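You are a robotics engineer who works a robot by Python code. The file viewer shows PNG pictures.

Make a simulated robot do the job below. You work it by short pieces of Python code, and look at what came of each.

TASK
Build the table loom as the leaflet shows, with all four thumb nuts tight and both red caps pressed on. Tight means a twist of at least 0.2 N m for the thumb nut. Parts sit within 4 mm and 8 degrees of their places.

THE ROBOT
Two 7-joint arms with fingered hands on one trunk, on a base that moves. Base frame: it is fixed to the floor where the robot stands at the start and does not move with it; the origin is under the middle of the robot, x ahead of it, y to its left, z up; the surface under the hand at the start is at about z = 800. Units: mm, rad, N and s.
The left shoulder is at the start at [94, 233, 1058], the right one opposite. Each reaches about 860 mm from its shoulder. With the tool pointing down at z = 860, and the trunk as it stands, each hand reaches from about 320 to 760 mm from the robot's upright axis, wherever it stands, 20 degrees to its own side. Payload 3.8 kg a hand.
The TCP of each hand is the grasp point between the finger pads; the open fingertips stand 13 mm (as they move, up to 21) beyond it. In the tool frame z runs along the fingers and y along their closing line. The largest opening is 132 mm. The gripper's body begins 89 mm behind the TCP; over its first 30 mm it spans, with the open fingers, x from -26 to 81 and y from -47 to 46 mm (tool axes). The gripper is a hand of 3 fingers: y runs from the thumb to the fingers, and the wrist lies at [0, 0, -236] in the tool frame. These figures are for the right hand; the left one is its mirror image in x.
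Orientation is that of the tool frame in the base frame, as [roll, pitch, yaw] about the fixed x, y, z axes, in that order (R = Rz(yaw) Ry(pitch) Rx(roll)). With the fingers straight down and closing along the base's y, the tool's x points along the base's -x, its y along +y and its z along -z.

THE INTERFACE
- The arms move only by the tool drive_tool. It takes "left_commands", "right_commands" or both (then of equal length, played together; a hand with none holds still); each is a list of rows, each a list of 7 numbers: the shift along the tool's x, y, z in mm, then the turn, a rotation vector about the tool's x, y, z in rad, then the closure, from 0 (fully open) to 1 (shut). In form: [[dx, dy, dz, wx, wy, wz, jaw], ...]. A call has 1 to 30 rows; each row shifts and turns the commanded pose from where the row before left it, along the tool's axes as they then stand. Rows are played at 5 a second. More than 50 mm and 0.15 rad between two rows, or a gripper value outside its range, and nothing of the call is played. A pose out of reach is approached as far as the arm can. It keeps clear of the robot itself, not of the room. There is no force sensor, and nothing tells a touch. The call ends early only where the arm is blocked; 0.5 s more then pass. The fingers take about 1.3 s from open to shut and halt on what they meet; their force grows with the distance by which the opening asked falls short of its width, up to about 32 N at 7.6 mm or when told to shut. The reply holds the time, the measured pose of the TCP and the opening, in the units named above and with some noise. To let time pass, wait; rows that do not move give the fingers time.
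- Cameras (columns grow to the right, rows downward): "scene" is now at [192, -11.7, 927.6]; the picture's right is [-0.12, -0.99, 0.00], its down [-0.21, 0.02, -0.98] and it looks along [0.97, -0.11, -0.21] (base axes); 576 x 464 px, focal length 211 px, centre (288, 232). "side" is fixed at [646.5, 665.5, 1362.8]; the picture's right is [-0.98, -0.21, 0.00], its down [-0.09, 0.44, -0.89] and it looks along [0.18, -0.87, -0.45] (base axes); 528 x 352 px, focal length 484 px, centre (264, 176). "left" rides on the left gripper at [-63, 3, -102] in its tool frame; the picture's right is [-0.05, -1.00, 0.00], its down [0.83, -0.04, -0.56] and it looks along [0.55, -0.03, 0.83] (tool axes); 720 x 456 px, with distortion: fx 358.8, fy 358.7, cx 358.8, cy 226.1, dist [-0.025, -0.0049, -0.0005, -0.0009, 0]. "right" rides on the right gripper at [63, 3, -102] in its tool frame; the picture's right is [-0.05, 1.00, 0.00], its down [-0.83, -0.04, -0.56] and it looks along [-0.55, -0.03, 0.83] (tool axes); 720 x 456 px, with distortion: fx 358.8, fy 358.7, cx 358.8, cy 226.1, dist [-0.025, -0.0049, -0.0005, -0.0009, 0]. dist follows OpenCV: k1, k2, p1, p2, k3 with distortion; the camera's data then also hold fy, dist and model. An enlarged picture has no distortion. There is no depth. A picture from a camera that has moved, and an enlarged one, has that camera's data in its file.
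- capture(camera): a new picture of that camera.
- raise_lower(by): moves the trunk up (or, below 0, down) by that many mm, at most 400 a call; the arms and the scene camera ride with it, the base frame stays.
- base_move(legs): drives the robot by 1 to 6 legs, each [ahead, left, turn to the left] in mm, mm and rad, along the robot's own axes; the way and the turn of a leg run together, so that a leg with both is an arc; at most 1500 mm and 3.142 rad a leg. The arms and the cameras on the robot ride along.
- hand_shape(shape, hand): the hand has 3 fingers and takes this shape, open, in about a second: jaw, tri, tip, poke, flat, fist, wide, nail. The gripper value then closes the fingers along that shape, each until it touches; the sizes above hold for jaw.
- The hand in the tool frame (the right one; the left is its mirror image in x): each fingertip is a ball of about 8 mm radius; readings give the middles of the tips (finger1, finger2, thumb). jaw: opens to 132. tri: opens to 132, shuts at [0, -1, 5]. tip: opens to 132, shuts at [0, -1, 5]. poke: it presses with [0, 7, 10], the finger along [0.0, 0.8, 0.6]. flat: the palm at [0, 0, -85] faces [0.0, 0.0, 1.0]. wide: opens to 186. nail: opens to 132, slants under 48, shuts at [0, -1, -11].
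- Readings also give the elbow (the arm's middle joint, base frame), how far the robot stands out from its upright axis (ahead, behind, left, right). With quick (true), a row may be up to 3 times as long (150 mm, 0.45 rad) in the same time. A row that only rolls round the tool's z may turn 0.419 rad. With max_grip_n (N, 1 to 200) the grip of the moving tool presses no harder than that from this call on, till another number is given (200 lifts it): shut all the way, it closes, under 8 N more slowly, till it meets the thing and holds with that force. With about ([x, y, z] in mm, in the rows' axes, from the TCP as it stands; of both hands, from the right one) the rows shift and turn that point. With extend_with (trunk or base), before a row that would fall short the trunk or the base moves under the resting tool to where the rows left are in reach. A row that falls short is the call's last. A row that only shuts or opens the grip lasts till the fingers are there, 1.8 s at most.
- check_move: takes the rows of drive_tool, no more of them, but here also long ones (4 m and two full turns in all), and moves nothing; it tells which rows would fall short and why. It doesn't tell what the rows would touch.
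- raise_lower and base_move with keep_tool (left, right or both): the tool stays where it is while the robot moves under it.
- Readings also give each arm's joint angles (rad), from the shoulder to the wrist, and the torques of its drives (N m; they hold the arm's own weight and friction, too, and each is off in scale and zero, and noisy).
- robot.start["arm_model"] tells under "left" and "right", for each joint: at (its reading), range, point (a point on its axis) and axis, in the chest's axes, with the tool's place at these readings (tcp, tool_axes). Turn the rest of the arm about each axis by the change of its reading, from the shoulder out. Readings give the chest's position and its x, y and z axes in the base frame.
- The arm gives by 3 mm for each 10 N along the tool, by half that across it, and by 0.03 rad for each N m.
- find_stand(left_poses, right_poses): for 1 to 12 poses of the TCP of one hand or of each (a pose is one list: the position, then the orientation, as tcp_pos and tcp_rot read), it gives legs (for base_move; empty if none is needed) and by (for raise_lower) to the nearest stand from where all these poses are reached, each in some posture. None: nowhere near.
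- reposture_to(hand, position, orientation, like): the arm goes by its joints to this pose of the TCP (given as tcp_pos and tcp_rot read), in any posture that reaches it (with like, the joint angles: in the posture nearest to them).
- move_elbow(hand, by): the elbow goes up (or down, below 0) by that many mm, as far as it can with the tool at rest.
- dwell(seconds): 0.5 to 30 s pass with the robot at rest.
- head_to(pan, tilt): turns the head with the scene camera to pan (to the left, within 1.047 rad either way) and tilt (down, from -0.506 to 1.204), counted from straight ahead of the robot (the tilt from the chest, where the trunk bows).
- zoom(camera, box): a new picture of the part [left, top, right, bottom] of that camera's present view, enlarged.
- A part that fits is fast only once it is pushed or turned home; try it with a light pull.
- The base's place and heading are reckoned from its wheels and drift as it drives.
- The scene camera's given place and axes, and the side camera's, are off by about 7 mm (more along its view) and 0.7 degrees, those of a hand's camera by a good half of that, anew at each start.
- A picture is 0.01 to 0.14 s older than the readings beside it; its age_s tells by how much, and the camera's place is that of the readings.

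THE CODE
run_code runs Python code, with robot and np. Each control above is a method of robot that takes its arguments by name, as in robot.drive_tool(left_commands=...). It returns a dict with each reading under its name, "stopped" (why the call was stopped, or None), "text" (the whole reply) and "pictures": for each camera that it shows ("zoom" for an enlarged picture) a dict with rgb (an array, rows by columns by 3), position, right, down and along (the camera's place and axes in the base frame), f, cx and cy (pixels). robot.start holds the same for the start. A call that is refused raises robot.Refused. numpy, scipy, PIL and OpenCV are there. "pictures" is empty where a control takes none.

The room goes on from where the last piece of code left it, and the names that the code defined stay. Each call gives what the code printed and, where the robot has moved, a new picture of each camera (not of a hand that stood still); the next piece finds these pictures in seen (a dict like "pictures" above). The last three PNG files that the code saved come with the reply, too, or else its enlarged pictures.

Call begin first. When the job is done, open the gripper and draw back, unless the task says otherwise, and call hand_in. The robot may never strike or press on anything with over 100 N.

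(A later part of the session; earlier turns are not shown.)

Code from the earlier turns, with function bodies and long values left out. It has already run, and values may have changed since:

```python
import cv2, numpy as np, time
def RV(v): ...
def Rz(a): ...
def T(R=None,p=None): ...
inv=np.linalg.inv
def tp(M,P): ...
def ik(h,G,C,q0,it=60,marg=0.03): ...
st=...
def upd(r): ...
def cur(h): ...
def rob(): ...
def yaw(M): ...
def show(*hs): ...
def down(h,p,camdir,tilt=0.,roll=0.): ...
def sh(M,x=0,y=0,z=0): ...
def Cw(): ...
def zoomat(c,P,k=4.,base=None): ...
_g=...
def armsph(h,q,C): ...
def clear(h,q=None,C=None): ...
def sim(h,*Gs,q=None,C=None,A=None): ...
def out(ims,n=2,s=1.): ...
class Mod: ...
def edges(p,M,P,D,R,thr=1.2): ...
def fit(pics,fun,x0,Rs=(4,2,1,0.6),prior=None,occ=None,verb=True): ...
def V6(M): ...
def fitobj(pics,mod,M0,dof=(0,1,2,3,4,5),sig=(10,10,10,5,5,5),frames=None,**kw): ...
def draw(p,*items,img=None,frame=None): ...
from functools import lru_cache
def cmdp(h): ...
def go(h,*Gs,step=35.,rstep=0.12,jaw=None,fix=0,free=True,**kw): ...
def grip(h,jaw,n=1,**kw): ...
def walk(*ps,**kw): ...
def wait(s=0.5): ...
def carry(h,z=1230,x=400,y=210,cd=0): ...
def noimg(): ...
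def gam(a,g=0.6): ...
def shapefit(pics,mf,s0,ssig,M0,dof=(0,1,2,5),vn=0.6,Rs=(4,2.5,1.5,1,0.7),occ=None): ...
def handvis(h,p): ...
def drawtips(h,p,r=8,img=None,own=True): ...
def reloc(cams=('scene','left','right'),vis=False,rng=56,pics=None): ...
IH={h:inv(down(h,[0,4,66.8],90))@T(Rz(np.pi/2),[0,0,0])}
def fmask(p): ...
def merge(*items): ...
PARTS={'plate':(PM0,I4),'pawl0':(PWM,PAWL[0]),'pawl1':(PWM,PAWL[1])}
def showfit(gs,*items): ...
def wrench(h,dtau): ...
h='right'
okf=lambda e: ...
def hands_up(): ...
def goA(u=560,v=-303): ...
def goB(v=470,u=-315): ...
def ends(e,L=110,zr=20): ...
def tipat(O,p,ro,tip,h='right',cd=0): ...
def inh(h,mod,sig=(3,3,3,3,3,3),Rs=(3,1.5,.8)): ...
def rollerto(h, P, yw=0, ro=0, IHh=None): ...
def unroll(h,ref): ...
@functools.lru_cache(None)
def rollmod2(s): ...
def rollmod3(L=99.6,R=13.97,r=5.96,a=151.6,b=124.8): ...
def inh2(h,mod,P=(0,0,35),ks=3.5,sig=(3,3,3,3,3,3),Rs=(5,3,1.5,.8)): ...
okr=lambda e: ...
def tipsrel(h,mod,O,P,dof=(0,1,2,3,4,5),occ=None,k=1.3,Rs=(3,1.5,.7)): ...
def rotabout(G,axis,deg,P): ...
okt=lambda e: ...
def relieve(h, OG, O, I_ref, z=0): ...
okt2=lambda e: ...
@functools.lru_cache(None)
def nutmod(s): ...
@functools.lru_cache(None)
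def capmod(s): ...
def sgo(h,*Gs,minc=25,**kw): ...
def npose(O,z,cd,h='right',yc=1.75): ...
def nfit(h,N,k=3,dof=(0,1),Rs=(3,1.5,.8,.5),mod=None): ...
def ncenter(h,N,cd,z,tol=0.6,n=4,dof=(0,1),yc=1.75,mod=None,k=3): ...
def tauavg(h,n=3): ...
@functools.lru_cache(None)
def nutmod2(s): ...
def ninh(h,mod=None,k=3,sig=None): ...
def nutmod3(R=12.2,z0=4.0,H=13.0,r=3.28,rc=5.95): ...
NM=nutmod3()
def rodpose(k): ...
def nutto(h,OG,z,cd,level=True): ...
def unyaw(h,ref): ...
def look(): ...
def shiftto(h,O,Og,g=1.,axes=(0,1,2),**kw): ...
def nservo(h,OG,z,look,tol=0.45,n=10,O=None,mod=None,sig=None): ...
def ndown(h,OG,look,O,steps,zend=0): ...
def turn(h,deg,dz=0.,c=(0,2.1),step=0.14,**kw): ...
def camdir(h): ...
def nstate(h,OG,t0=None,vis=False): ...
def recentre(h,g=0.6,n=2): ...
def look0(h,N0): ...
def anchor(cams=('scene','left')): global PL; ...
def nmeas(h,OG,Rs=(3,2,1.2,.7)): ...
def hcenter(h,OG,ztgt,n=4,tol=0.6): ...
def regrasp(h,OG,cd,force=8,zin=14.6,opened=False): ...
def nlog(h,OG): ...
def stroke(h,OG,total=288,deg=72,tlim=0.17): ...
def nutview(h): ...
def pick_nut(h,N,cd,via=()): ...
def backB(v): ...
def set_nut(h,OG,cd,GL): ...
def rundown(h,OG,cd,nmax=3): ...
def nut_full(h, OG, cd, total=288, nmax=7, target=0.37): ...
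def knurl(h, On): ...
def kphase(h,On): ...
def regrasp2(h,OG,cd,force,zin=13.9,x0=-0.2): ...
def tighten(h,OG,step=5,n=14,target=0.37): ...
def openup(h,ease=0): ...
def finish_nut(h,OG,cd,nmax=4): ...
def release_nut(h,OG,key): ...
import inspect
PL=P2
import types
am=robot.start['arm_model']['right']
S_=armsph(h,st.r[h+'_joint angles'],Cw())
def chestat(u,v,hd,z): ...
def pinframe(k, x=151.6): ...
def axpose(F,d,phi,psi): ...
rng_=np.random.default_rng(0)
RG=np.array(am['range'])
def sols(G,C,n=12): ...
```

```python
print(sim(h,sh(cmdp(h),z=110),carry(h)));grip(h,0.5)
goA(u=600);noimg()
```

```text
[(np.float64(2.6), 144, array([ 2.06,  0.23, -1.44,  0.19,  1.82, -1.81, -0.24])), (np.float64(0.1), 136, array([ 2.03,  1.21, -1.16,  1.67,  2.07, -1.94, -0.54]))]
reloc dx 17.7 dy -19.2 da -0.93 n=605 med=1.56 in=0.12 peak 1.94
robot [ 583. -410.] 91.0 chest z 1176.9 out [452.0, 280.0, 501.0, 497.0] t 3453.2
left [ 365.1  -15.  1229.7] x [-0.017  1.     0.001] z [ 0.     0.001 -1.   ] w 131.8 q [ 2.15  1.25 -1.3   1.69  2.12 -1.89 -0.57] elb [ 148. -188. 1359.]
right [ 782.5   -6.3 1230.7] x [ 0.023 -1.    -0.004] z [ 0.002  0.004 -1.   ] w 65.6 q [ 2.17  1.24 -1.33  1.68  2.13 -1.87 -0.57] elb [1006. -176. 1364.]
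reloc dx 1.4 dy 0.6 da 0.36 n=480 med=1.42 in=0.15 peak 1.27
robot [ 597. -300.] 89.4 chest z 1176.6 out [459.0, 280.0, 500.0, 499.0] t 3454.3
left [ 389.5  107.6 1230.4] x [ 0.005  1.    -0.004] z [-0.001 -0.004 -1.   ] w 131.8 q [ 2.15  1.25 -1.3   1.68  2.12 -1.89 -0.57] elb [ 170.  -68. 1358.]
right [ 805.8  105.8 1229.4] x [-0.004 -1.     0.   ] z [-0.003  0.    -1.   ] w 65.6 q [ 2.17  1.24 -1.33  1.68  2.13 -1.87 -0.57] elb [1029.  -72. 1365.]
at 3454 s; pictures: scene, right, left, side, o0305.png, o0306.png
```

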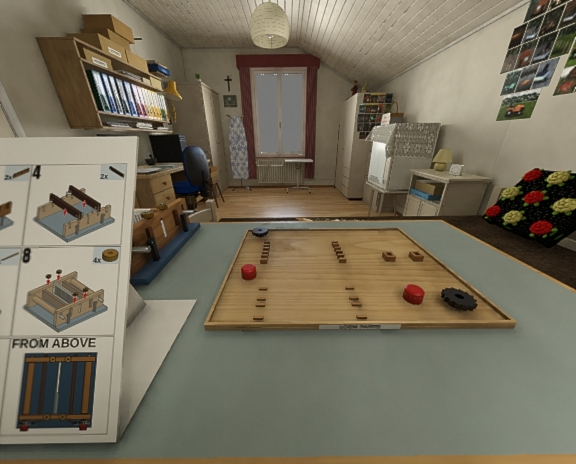

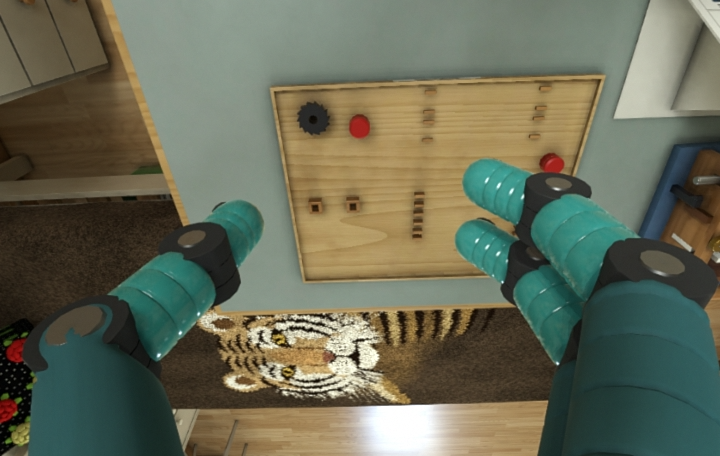

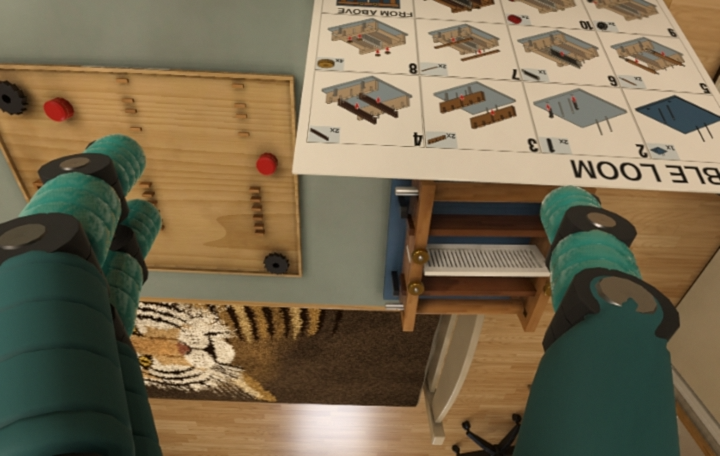

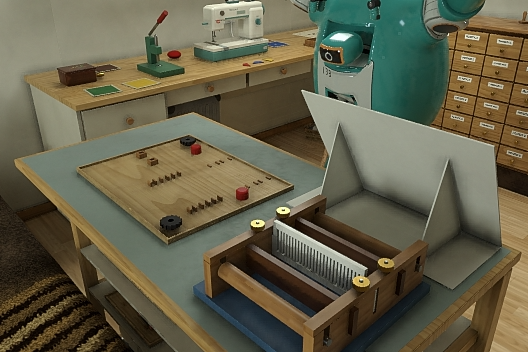

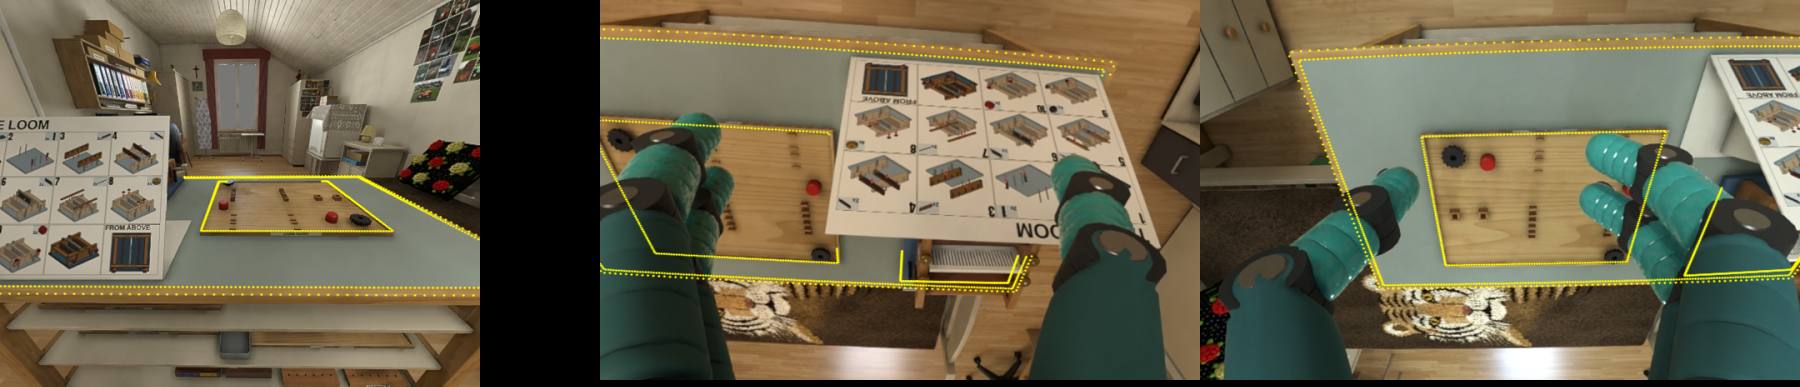

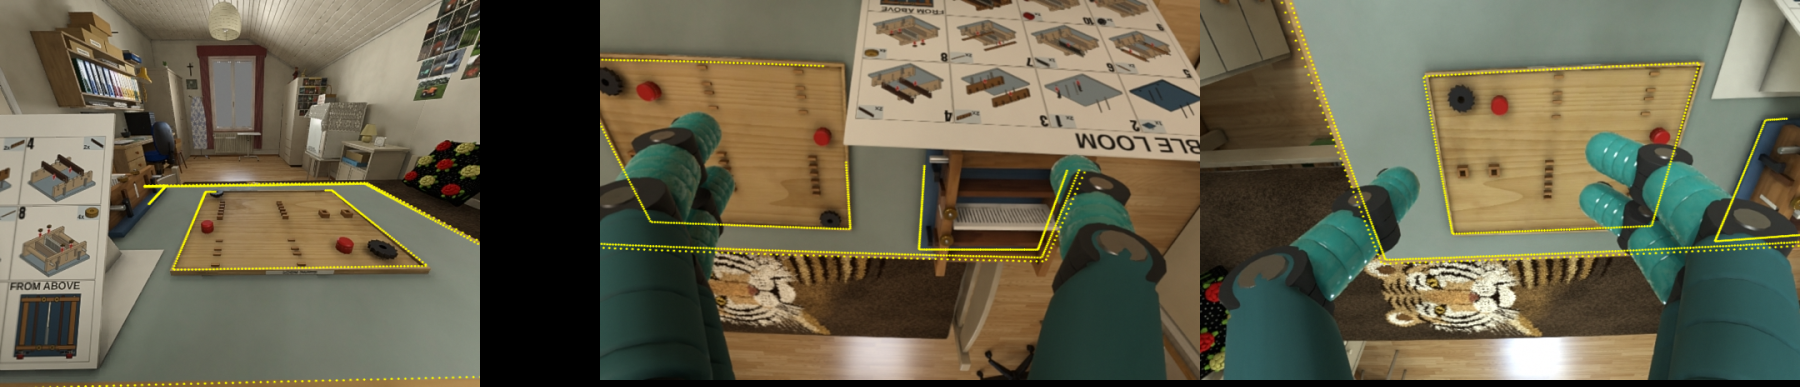

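```python
WA=T(np.eye(3),[878,192,808.4])
Gs=[down(h,[850,190,1050],20),down(h,[878,192,900],-60,15)]
print(sim(h,*Gs));sgo(h,*Gs,jaw=0.45);wait()
p1=zoomat(h,tp(WA,[0,0,12]),3.5);p2=zoomat('scene',tp(WA,[0,0,12]),6);out([p1.rgb,gam(p1.rgb,0.5),p2.rgb,gam(p2.rgb,0.5)],2);show();noimg()
```

```text
[(np.float64(0.0), 313, array([ 1.94,  1.22, -1.61,  1.65,  1.91, -1.48,  0.43])), (np.float64(0.0), 301, array([ 1.77,  0.97, -1.85,  1.39,  1.92, -1.4 ,  1.7 ]))]
robot [ 596. -300.] 89.4 chest z 1177.0 out [601.0, 280.0, 501.0, 475.0] t 3459.9
left [ 387.3  103.2 1230.8] x [0.004 1.    0.003] z [ 0.001  0.003 -1.   ] w 131.8 q [ 2.15  1.25 -1.3   1.69  2.12 -1.89 -0.56] elb [ 166.  -65. 1359.]
right [877.1 188.3 904.8] x [-0.483  0.836 -0.259] z [ 0.138 -0.219 -0.966] w 71.8 q [ 1.77  0.98 -1.83  1.4   1.9  -1.41  1.71] elb [ 996.    6. 1244.]
at 3460 s; pictures: scene, right, left, side, o0308.png
```

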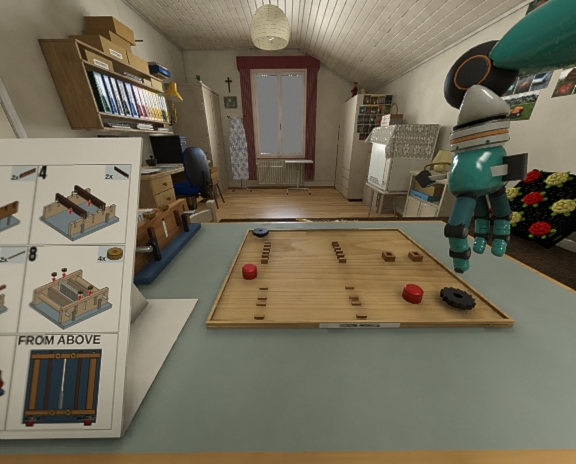

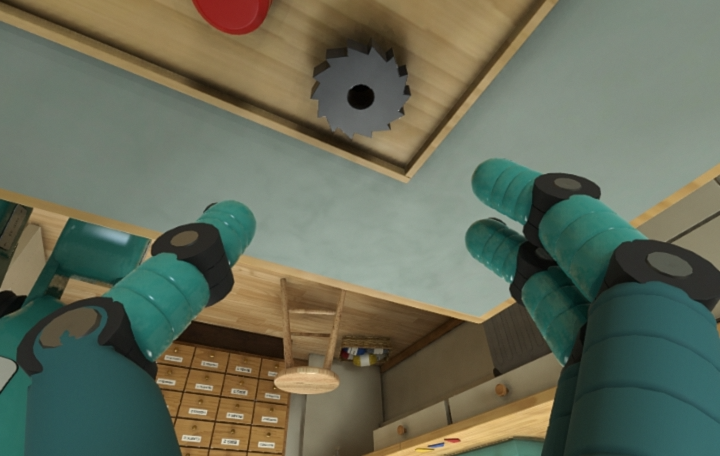

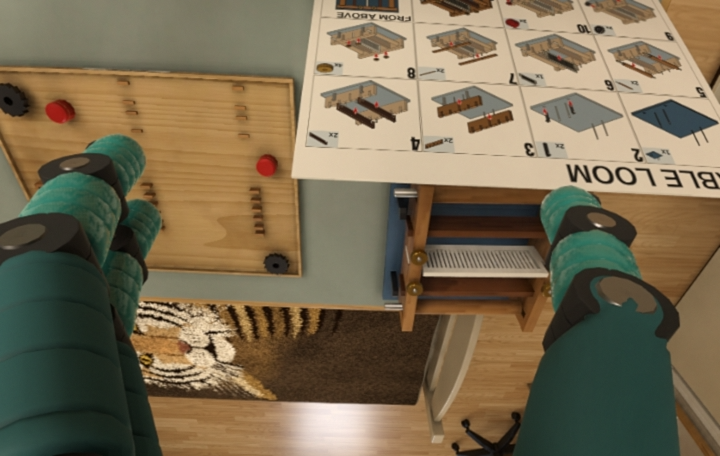

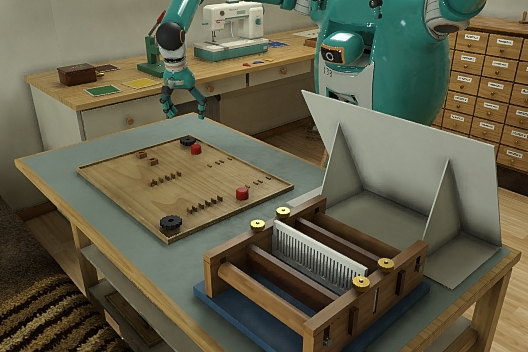

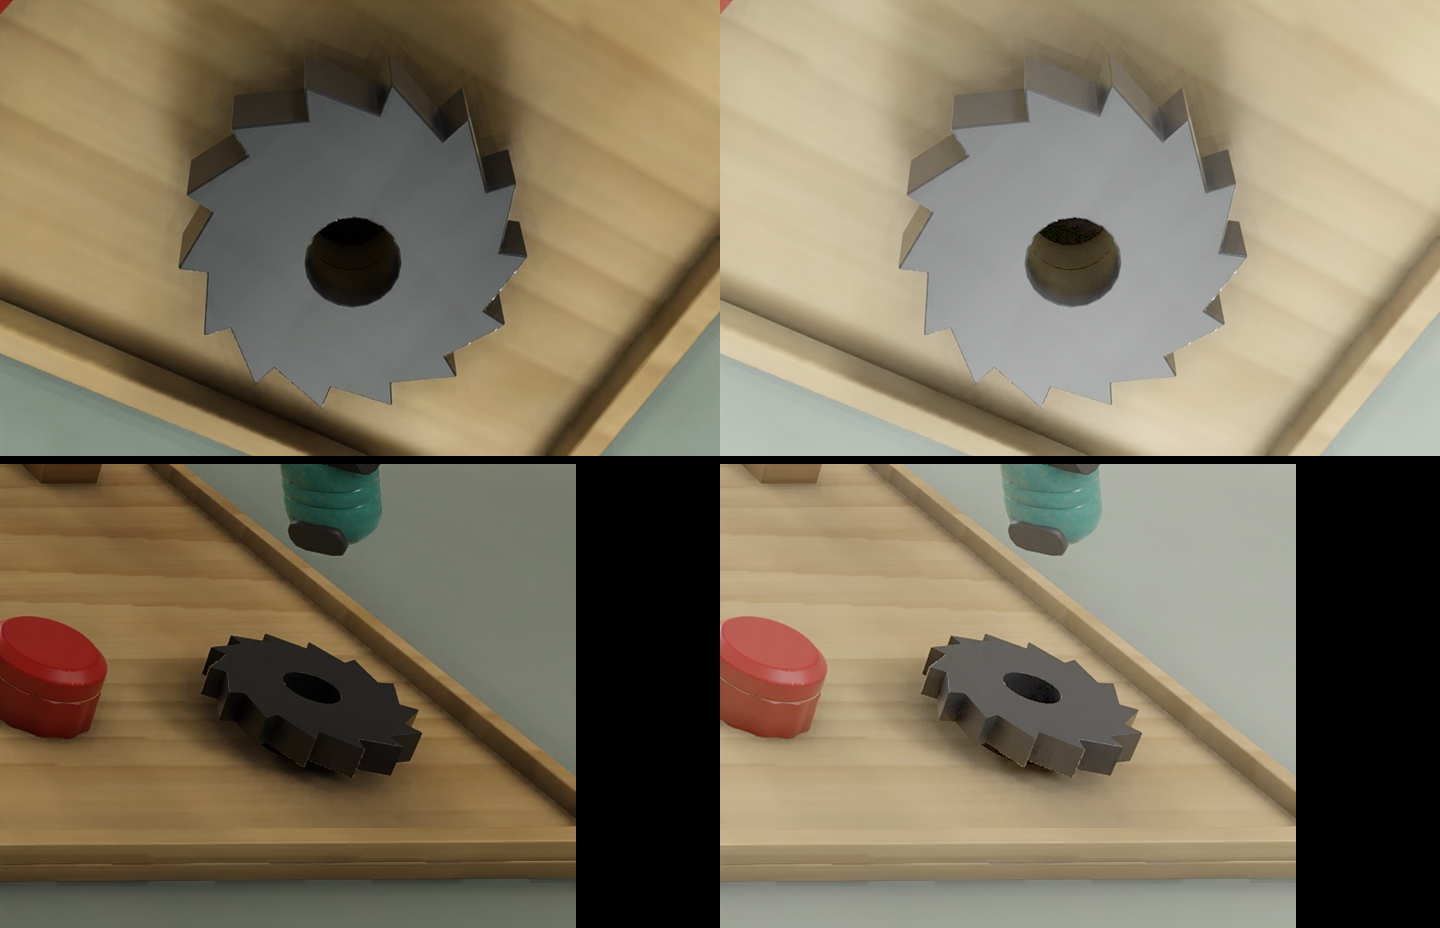

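```python
tips=np.array([(308,92),(392,89),(467,120),(515,181),(527,257),(504,323),(456,376),(392,404),(322,405),(257,383),(205,334),(180,267),(188,194),(233,129)])
roots=np.array([(307,120),(381,114),(444,141),(486,192),(499,253),(483,310),(445,358),(391,382),(331,386),(275,368),(231,328),(207,271),(212,209),(247,154)])
Pt=np.array([p1.onz(*t,825.4) for t in tips]);Pr=np.array([p1.onz(*t,825.4) for t in roots]);c=Pt.mean(0)
print(c,np.linalg.norm(Pt-c,axis=1).round(1),np.linalg.norm(Pr-c,axis=1).round(1))
at=np.degrees(np.arctan2(*(Pt-c)[:,[1,0]].T));ar=np.degrees(np.arctan2(*(Pr-c)[:,[1,0]].T));print(at.round(1),(ar-at).round(1))
print(np.linalg.norm(p1.onz(305,262,825.4)-p1.onz(401,262,825.4)))
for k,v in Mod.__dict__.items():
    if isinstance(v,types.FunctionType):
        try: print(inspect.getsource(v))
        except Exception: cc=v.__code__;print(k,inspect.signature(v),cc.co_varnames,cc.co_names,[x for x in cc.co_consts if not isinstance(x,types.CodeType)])
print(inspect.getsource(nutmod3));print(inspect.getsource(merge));print({k:(type(v),len(v) if hasattr(v,'__len__') else v) for k,v in NM.__dict__.items()})
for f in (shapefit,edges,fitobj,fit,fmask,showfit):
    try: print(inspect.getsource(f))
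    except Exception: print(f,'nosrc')
noimg()
```

```text
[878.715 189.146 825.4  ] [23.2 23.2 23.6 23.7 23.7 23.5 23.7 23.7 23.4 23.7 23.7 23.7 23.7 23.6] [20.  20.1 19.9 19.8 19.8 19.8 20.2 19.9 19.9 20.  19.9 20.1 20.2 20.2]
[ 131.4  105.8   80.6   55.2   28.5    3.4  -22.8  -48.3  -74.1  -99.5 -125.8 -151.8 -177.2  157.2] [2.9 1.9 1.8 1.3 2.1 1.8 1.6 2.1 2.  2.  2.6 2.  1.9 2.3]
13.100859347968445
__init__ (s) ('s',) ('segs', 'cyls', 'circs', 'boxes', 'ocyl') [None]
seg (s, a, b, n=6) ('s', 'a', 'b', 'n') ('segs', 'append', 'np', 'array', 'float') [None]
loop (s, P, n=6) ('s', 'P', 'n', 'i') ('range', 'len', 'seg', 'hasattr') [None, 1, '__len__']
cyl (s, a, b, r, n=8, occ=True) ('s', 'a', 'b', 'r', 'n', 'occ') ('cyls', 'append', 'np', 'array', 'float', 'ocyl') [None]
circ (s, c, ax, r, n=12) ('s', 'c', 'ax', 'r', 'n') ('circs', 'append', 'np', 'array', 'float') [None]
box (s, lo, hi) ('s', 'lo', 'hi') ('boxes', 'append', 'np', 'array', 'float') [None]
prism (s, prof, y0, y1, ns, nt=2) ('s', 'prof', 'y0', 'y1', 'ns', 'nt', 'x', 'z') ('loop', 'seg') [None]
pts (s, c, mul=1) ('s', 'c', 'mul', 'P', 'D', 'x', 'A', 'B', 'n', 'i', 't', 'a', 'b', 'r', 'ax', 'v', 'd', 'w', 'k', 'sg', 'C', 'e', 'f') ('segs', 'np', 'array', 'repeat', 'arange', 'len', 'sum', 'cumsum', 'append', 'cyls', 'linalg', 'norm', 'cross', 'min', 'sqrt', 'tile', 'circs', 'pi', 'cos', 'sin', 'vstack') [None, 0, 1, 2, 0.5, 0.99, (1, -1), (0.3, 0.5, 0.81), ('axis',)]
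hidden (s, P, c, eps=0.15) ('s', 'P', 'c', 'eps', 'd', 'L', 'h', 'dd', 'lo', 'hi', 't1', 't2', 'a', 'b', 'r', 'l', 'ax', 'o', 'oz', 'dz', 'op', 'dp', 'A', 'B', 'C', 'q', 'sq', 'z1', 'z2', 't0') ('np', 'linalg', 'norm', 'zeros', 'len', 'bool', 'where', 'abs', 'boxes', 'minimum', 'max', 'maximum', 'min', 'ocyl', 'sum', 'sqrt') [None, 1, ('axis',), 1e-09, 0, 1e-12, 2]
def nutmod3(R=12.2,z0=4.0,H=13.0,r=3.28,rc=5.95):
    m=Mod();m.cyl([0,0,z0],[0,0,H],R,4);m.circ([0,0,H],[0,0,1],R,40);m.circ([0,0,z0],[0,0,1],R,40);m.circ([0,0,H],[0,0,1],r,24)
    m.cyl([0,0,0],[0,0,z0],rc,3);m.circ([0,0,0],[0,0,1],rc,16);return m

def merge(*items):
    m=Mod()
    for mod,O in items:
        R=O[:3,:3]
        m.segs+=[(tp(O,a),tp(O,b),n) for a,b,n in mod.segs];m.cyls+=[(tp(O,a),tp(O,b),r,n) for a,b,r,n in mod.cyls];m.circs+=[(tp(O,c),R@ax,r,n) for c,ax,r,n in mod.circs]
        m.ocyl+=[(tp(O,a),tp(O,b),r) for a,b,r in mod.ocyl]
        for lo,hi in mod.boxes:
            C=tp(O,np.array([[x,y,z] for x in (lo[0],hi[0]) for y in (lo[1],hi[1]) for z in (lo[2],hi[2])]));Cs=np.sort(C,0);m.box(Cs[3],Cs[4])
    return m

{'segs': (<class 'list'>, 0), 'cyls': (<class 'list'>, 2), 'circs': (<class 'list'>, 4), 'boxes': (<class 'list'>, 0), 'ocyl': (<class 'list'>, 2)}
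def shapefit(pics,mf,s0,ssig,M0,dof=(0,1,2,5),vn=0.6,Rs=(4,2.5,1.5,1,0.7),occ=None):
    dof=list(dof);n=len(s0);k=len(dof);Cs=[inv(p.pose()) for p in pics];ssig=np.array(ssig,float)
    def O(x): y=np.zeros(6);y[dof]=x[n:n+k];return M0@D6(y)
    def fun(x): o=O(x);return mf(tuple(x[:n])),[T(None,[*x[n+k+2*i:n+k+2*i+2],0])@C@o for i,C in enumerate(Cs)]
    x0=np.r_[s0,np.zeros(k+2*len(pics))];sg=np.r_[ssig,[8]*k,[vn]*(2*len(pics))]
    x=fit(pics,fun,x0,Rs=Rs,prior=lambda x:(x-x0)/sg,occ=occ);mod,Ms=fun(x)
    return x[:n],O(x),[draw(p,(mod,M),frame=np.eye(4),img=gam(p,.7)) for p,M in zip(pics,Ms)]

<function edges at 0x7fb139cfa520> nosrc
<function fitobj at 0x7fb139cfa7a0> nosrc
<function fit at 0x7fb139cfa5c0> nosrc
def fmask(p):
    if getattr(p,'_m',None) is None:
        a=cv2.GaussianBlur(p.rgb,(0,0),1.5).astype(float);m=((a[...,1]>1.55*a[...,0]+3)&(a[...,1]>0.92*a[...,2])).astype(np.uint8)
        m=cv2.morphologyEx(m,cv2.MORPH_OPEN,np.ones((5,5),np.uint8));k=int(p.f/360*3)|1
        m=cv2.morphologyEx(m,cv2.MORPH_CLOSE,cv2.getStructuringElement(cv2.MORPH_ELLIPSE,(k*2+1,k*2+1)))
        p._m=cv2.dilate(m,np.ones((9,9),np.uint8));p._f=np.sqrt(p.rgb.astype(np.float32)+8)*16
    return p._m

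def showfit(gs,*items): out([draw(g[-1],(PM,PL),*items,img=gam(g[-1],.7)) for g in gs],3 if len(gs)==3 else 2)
at 3460 s; pictures: none, as the robot has not moved
```

```python
class WMod(Mod):
    def hidden(s,P,c,eps=0.15):
        Rt,Rr,da,z0,H,rb,rh=s.par;P=np.asarray(P,float);d=c-P;L=np.linalg.norm(d,axis=1);d=d/L[:,None]
        dz=np.where(np.abs(d[:,2])<1e-6,1e-6,d[:,2]);hid=np.zeros(len(P),bool)
        for (a,b,disc) in ((z0,H,True),(0,z0,False)):
            t1=(a+eps-P[:,2])/dz;t2=(b-eps-P[:,2])/dz;ta=np.minimum(t1,t2);tb=np.maximum(t1,t2)
            tc=-(P*d).sum(1);ta=np.maximum(np.maximum(ta,0),tc-32);tb=np.minimum(np.minimum(tb,L),tc+32);ok=tb>ta
            t=ta[:,None]+(tb-ta)[:,None]*np.linspace(0,1,24)[None];X=P[:,None,:2]+t[...,None]*d[:,None,:2];r=np.linalg.norm(X,axis=2)
            Rm=np.interp(np.arctan2(X[...,1],X[...,0])%(2*np.pi/14),s.th,s.rr) if disc else rh
            hid|=ok&((r<Rm-eps-0.15)&(r>rb+eps)).any(1)
        return hid
@lru_cache(64)
def wheelmod(s):
    Rt,Rr,da,z0,H,rb,rh=s;m=WMod();m.par=s;pol=lambda r,a:np.array([r*np.cos(np.radians(a)),r*np.sin(np.radians(a))]);p=360/14
    for i in range(14):
        A,B,C=pol(Rt,i*p),pol(Rr,i*p+da),pol(Rt,(i+1)*p)
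        for z in (z0,H): m.seg([*A,z],[*B,z],1);m.seg([*B,z],[*C,z],3)
        m.seg([*A,z0],[*A,H],3)
    A,B,C=pol(Rt,0),pol(Rr,da),pol(Rt,p);Q=np.vstack([np.linspace(A,B,5),np.linspace(B,C,12)[1:]]);m.th=np.arctan2(Q[:,1],Q[:,0]);m.rr=np.linalg.norm(Q,axis=1)
    m.circ([0,0,H],[0,0,1],rb,28);m.circ([0,0,0],[0,0,1],rb,14);m.cyl([0,0,0],[0,0,z0],rh,3,occ=False);m.circ([0,0,0],[0,0,1],rh,20)
    m.ocyl.append((np.array([0,0,z0]),np.array([0,0,H]),Rr+1));m.ocyl.append((np.array([0,0,0.]),np.array([0,0,z0]),rh))
    return m
WA=T(Rz(np.radians(3.0)),[878.7,189.1,808.4]);s0=(23.6,20.0,2.1,7,17,6.5,11.5)
ps=[p1,p2]
# rough per-view shift first
for p in ps:
    M=fitobj([p],wheelmod(s0),WA,dof=(0,1,5),Rs=(6,4,2,1),verb=False);print(V6(inv(WA)@M).round(1),st.q)
go(h,down(h,[878.7,189.1,862],-60,15));wait();p3=zoomat(h,tp(WA,[0,0,12]),3.2)
M=fitobj([p3],wheelmod(s0),WA,dof=(0,1,5),Rs=(4,2,1),verb=False);print(V6(inv(WA)@M).round(1),st.q)
s,WA2,ims=shapefit([p1,p2,p3],wheelmod,s0,[.01,1,1,2,1,1,2],WA,dof=(0,1,2,5),vn=2.5,Rs=(4,2.5,1.5,1,.6,.4));print(s.round(2),V6(WA2).round(1));out(ims,2);noimg()
```

```text
[-0.1 -0.1  0.   0.   0.  -0. ] (139, 0.10308293044002273, 0.9712230215827338)
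[2.5 1.4 0.  0.  0.  0.1] (136, 0.14759706694048633, 0.8014705882352942)
[-0.3  0.4  0.   0.   0.   0. ] (135, 0.0856786296773119, 0.8740740740740741)
fit n=415 med=0.066 in=0.96
[23.6  19.68  1.9   7.14 16.94  6.41 10.74] [878.2 189.3 811.    0.    0.    3.1]
at 3461 s; pictures: scene, right, side, o0311.png
```

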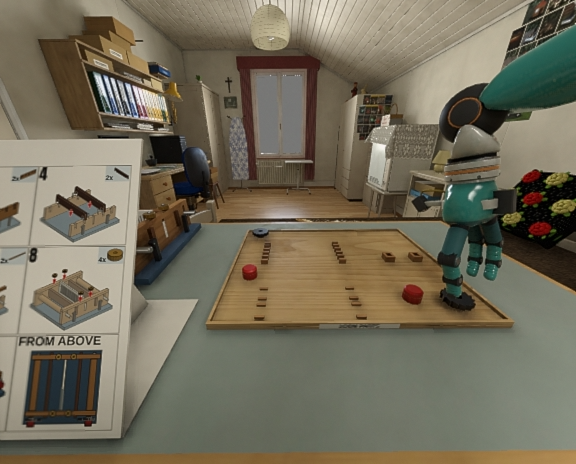

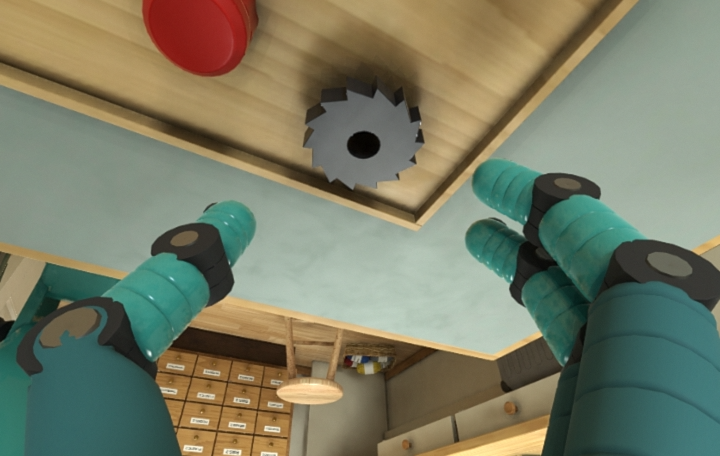

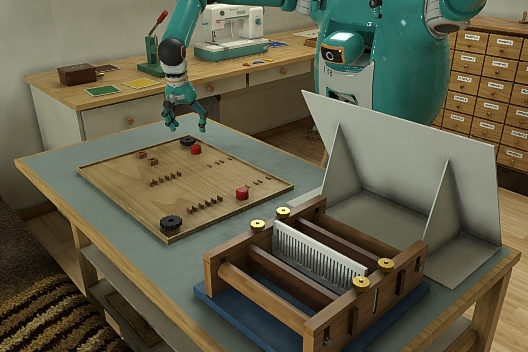

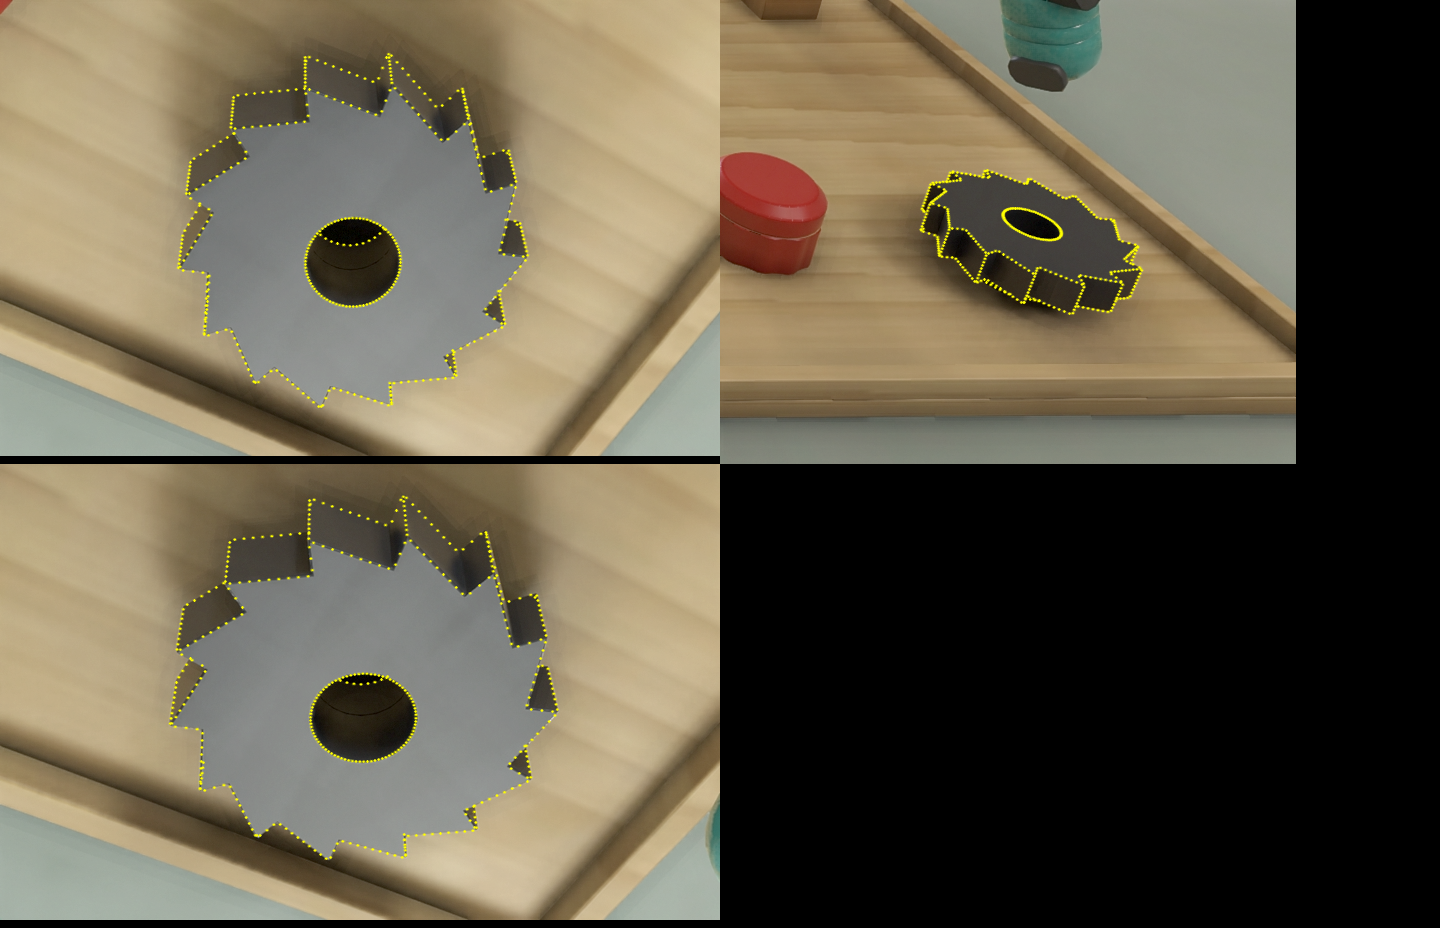

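```python
WM=wheelmod((24.,20.,1.9,7.,17.,6.5,11.))
WA=fitobj([p1,p3],WM,WA,dof=(0,1,2,5),Rs=(3,2,1,.6),verb=False);print(V6(WA).round(2),st.q)
print(st.r['right_fingertips'],st.r['right_gripper_width'])
def wpose(O,z,cd,phi=15,yc=1.5,bz=6):
    return down(h,tp(O,[0,0,z]),cd,phi)@T(np.eye(3),[0,-yc,-bz])
def pfit(O,mod,dof=(0,1,2,5),k=2.6,zc=12,Rs=(3,1.5,.8,.5)):
    p=zoomat(h,tp(O,[0,0,zc]),k);return fitobj([p],mod,O,dof=dof,Rs=Rs,verb=False),p
def ballsrel(O,p):
    return tp(inv(O)@handvis(h,p),np.array(st.r[h+'_fingertips']))
def pcenter(O,mod,z,cd,phi,tol=0.8,n=4,yc=1.5,bz=6,dof=(0,1,2,5),**kw):
    for i in range(n):
        wait();O,p=pfit(O,mod,dof=dof,**kw);H=handvis(h,p);d=tp(O,[0,0,z])-tp(H,[0,yc,bz])
        print('  off',d.round(2),'part z %.1f'%O[2,3],'n=%d med=%.2f in=%.2f'%st.q)
        if st.q[2]<0.6: raise Exception('poor fit')
        if np.abs(d).max()<tol or i==n-1: break
        go(h,sh(cmdp(h),*(d*(1 if np.abs(d).max()>2 else 0.75))),free=False,step=5)
    return O,p
cdw=np.degrees(yaw(WA))+4*360/14-180;print(cdw)
sgo(h,wpose(WA,45,cdw),jaw=0.55);wait();print(st.r['right_fingertips'],st.r['right_gripper_width'])
WA,p=pcenter(WA,WM,32,cdw,15)
print(ballsrel(WA,p).round(1))
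out([drawtips(h,p,img=draw(p,(WM,WA))),zoomat('scene',tp(WA,[0,0,20]),5).rgb],2);noimg()
```

```text
[878.86 188.61 807.28   0.     0.     2.97] (280, 0.12404306769011608, 0.9571428571428572)
[[12.0, 43.8, 4.4], [-13.0, 44.0, 6.2], [-0.3, -44.4, 3.9]] 71.8
-74.17332761703362
[[11.5, 36.7, 4.8], [-12.5, 37.3, 4.9], [0.6, -37.6, 3.8]] 58.7
  off [ -1.27   2.01 -12.33] part z 809.0 n=133 med=0.04 in=0.98
  off [-1.23  1.08  0.42] part z 808.4 n=131 med=0.04 in=1.00
  off [-0.38 -0.17  0.26] part z 807.6 n=131 med=0.04 in=1.00
[[ 32.2  19.   29.9]
 [ 37.9  -3.5  36. ]
 [-38.   -7.3  33.8]]
at 3466 s; pictures: scene, right, side, o0313.png
```

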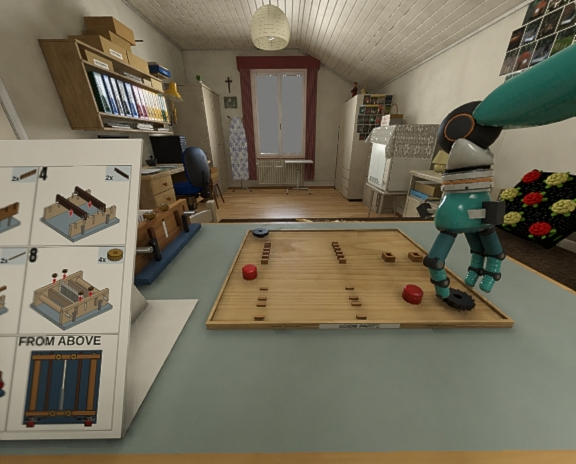

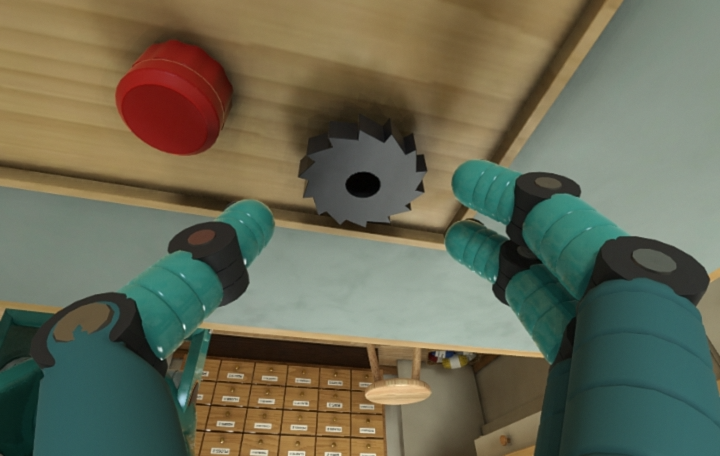

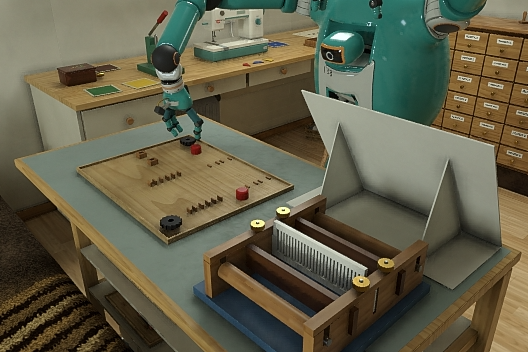

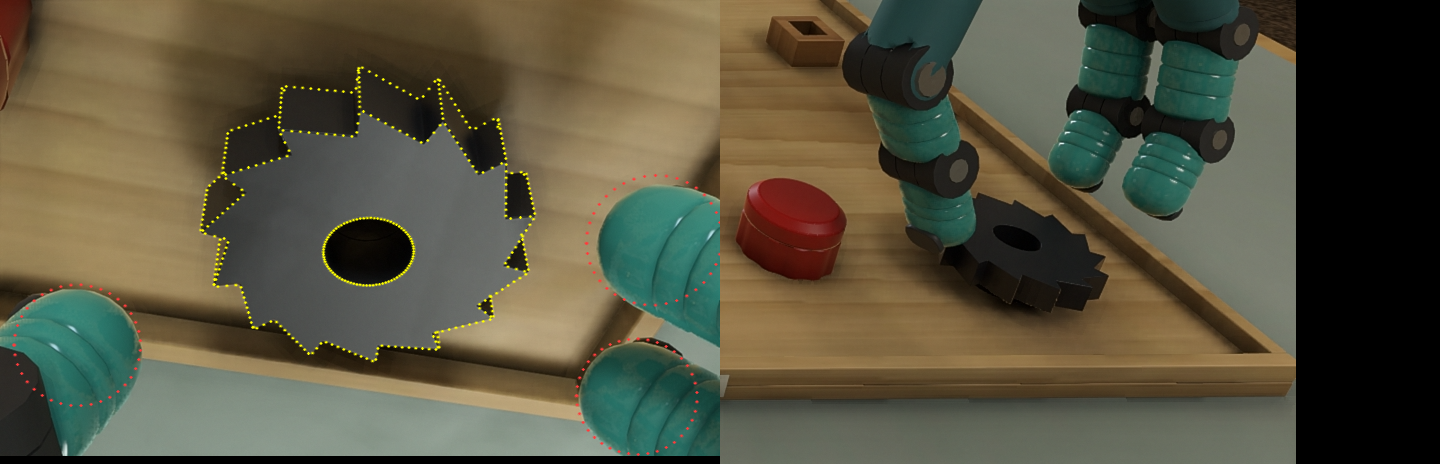

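```python
def pick_round(O,mod,z,cd,phi,force=10,yc=1.5,lift=45,**kw):
    t0=tauavg(h,2)
    O,p=pcenter(O,mod,z+8,cd,phi,bz=4.8,yc=yc,n=2,**kw)
    O,p=pcenter(O,mod,z+2.5,cd,phi,bz=4.8,yc=yc,n=2,**kw)
    O,p=pcenter(O,mod,z,cd,phi,bz=4.8,yc=yc,tol=0.65,n=6,**kw)
    w_=wrench(h,tauavg(h,2)-t0);print('force',np.round(w_[:3],1),ballsrel(O,p).round(1))
    if w_[2]>4: raise Exception('touching')
    grip(h,1.0,max_grip_n=force);wait()
    O2,p0=pfit(O,mod,dof=(0,1,2,3,4,5),**kw);print('moved',V6(inv(O)@O2).round(1),st.q,ballsrel(O2,p0).round(1));IH[h]=inv(handvis(h,p0))@O2
    go(h,sh(cmdp(h),z=10),free=False,step=4);go(h,sh(cmdp(h),z=lift),free=False,step=10);wait()
    O3,p1_=pfit(cur(h)@IH[h],mod,dof=(0,1,2,3,4,5),**kw);I2=inv(handvis(h,p1_))@O3;print('in hand',V6(inv(IH[h])@I2).round(1),I2[:3,3].round(1),I2[:3,2].round(3),st.q);IH[h]=I2
    return [draw(p0,(mod,O2)),draw(p1_,(mod,O3)),zoomat('scene',tp(O3,[0,0,12]),6).rgb]
ims=pick_round(WA,WM,12.3,cdw,15);out(ims,2);noimg()
```

```text
off [ -0.27  -0.44 -12.6 ] part z 807.6 n=131 med=0.04 in=1.00
  off [ 0.97 -1.78 -0.05] part z 808.7 n=129 med=0.04 in=1.00
  off [ 0.88 -1.88 -5.7 ] part z 808.7 n=129 med=0.04 in=1.00
  off [-0.11  0.22 -0.05] part z 808.1 n=129 med=0.04 in=1.00
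  off [-0.13  0.2  -2.63] part z 808.1 n=129 med=0.04 in=0.99
  off [-0.2   0.26 -0.01] part z 808.8 n=129 med=0.04 in=1.00
force [-0.1  0.5 -0.2] [[ 32.1  18.4   9.4]
 [ 37.8  -4.1  15.6]
 [-38.1  -8.1  13. ]]
moved [ 0.  -0.3  0.3 -1.4 -0.4  0.9] (104, 0.04336866100142822, 0.9903846153846154) [[ 22.6  16.5   9.2]
 [ 27.8  -6.3  14.4]
 [-28.8  -5.5  13.1]]
in hand [ 0.1 -0.1 -0.1 -0.1 -0.1  0. ] [ 3.   1.3 16.5] [-0.237 -0.001 -0.972] (104, 0.028237108666931323, 1.0)
at 3482 s; pictures: scene, right, side, o0315.png
```

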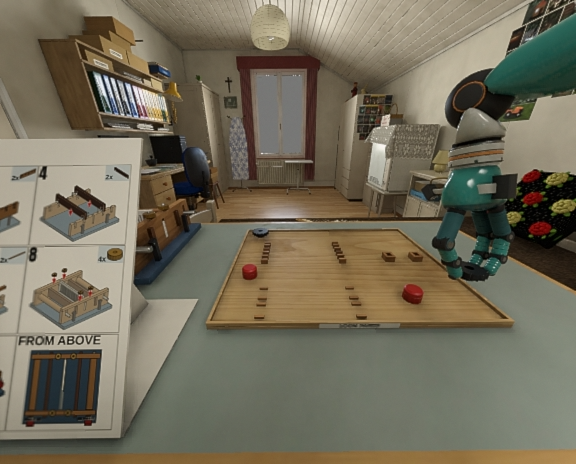

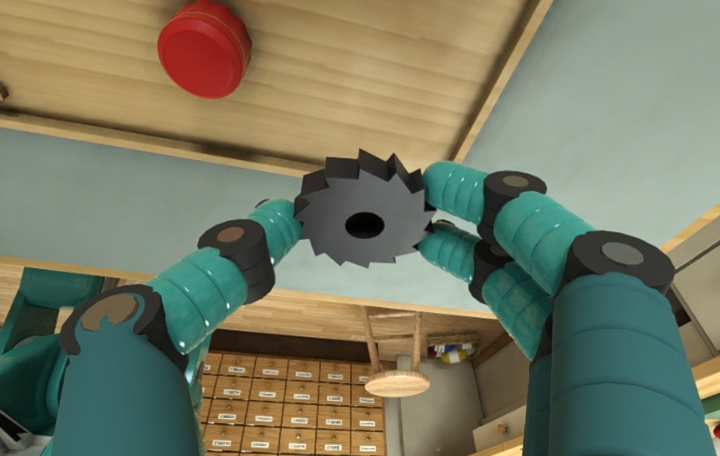

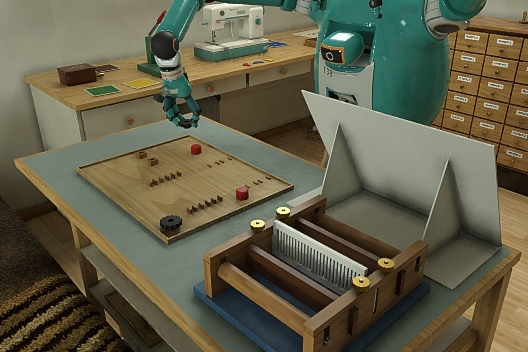

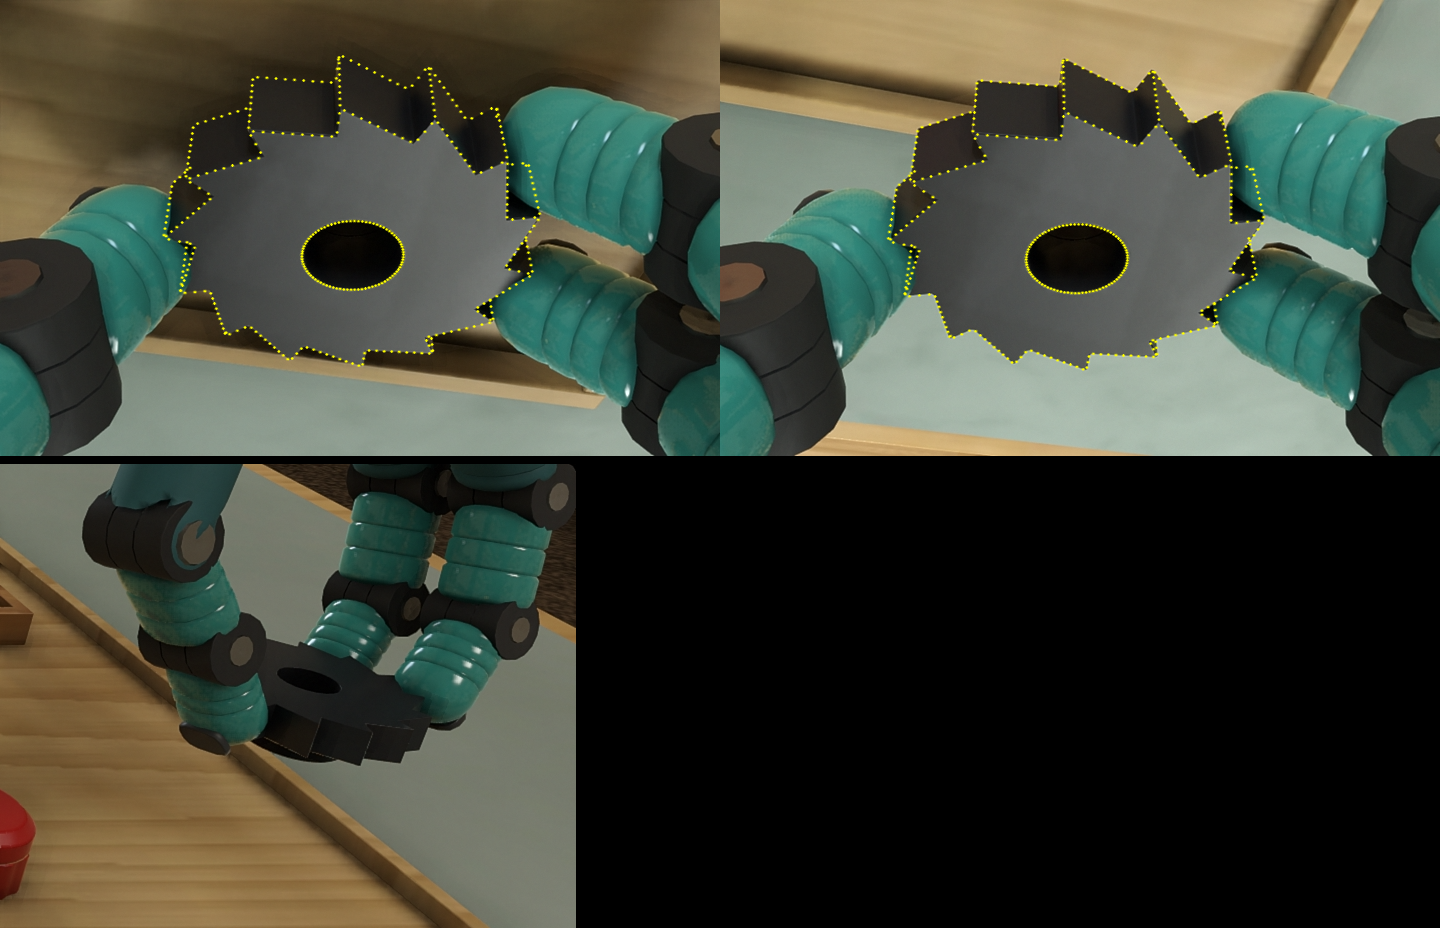

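```python
Gs=[sh(cmdp(h),z=120),down(h,[830,170,1120],10,8),down(h,[790,130,1150],90,8)]
print(sim(h,*Gs));sgo(h,*Gs)
walk((690,-305,115));r=upd(robot.head_to(pan=0.0,tilt=0.2));reloc(rng=16);show()
print(sim(h,cmdp(h),C=chestat(690,-305,115,1049)),sim('left',cmdp('left'),C=chestat(690,-305,115,1049)));noimg()
```

```text
[(np.float64(0.1), 345, array([ 1.91,  1.04, -1.79,  1.35,  2.05, -1.58,  1.88])), (np.float64(0.0), 294, array([ 2.08,  1.16, -1.57,  1.66,  1.91, -1.67,  0.71])), (np.float64(0.0), 280, array([ 2.04,  1.26, -1.36,  1.88,  1.93, -1.62, -0.5 ]))]
reloc dx -0.2 dy 1.7 da -0.71 n=373 med=1.10 in=0.27 peak 1.19
robot [ 695. -307.] 115.8 chest z 1177.3 out [456.0, 280.0, 501.0, 509.0] t 3490.9
left [ 330.7  -32.6 1229.8] x [-0.436  0.9    0.002] z [-0.     0.002 -1.   ] w 131.8 q [ 2.14  1.25 -1.31  1.68  2.12 -1.88 -0.57] elb [ 207. -284. 1358.]
right [ 680.2  166.8 1150.3] x [ 0.434 -0.89  -0.142] z [-0.061  0.128 -0.99 ] w 38.9 q [ 2.03  1.25 -1.36  1.89  1.92 -1.62 -0.49] elb [ 988.  104. 1336.]
[(np.float64(0.1), 148, array([ 2.62,  1.3 , -1.22,  1.74,  2.1 , -1.98, -0.43]))] [(np.float64(56.8), 67, array([ 2.94,  1.32, -1.56,  1.59,  2.32, -1.98, -0.52]))]
at 3491 s; pictures: scene, right, left, side
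```

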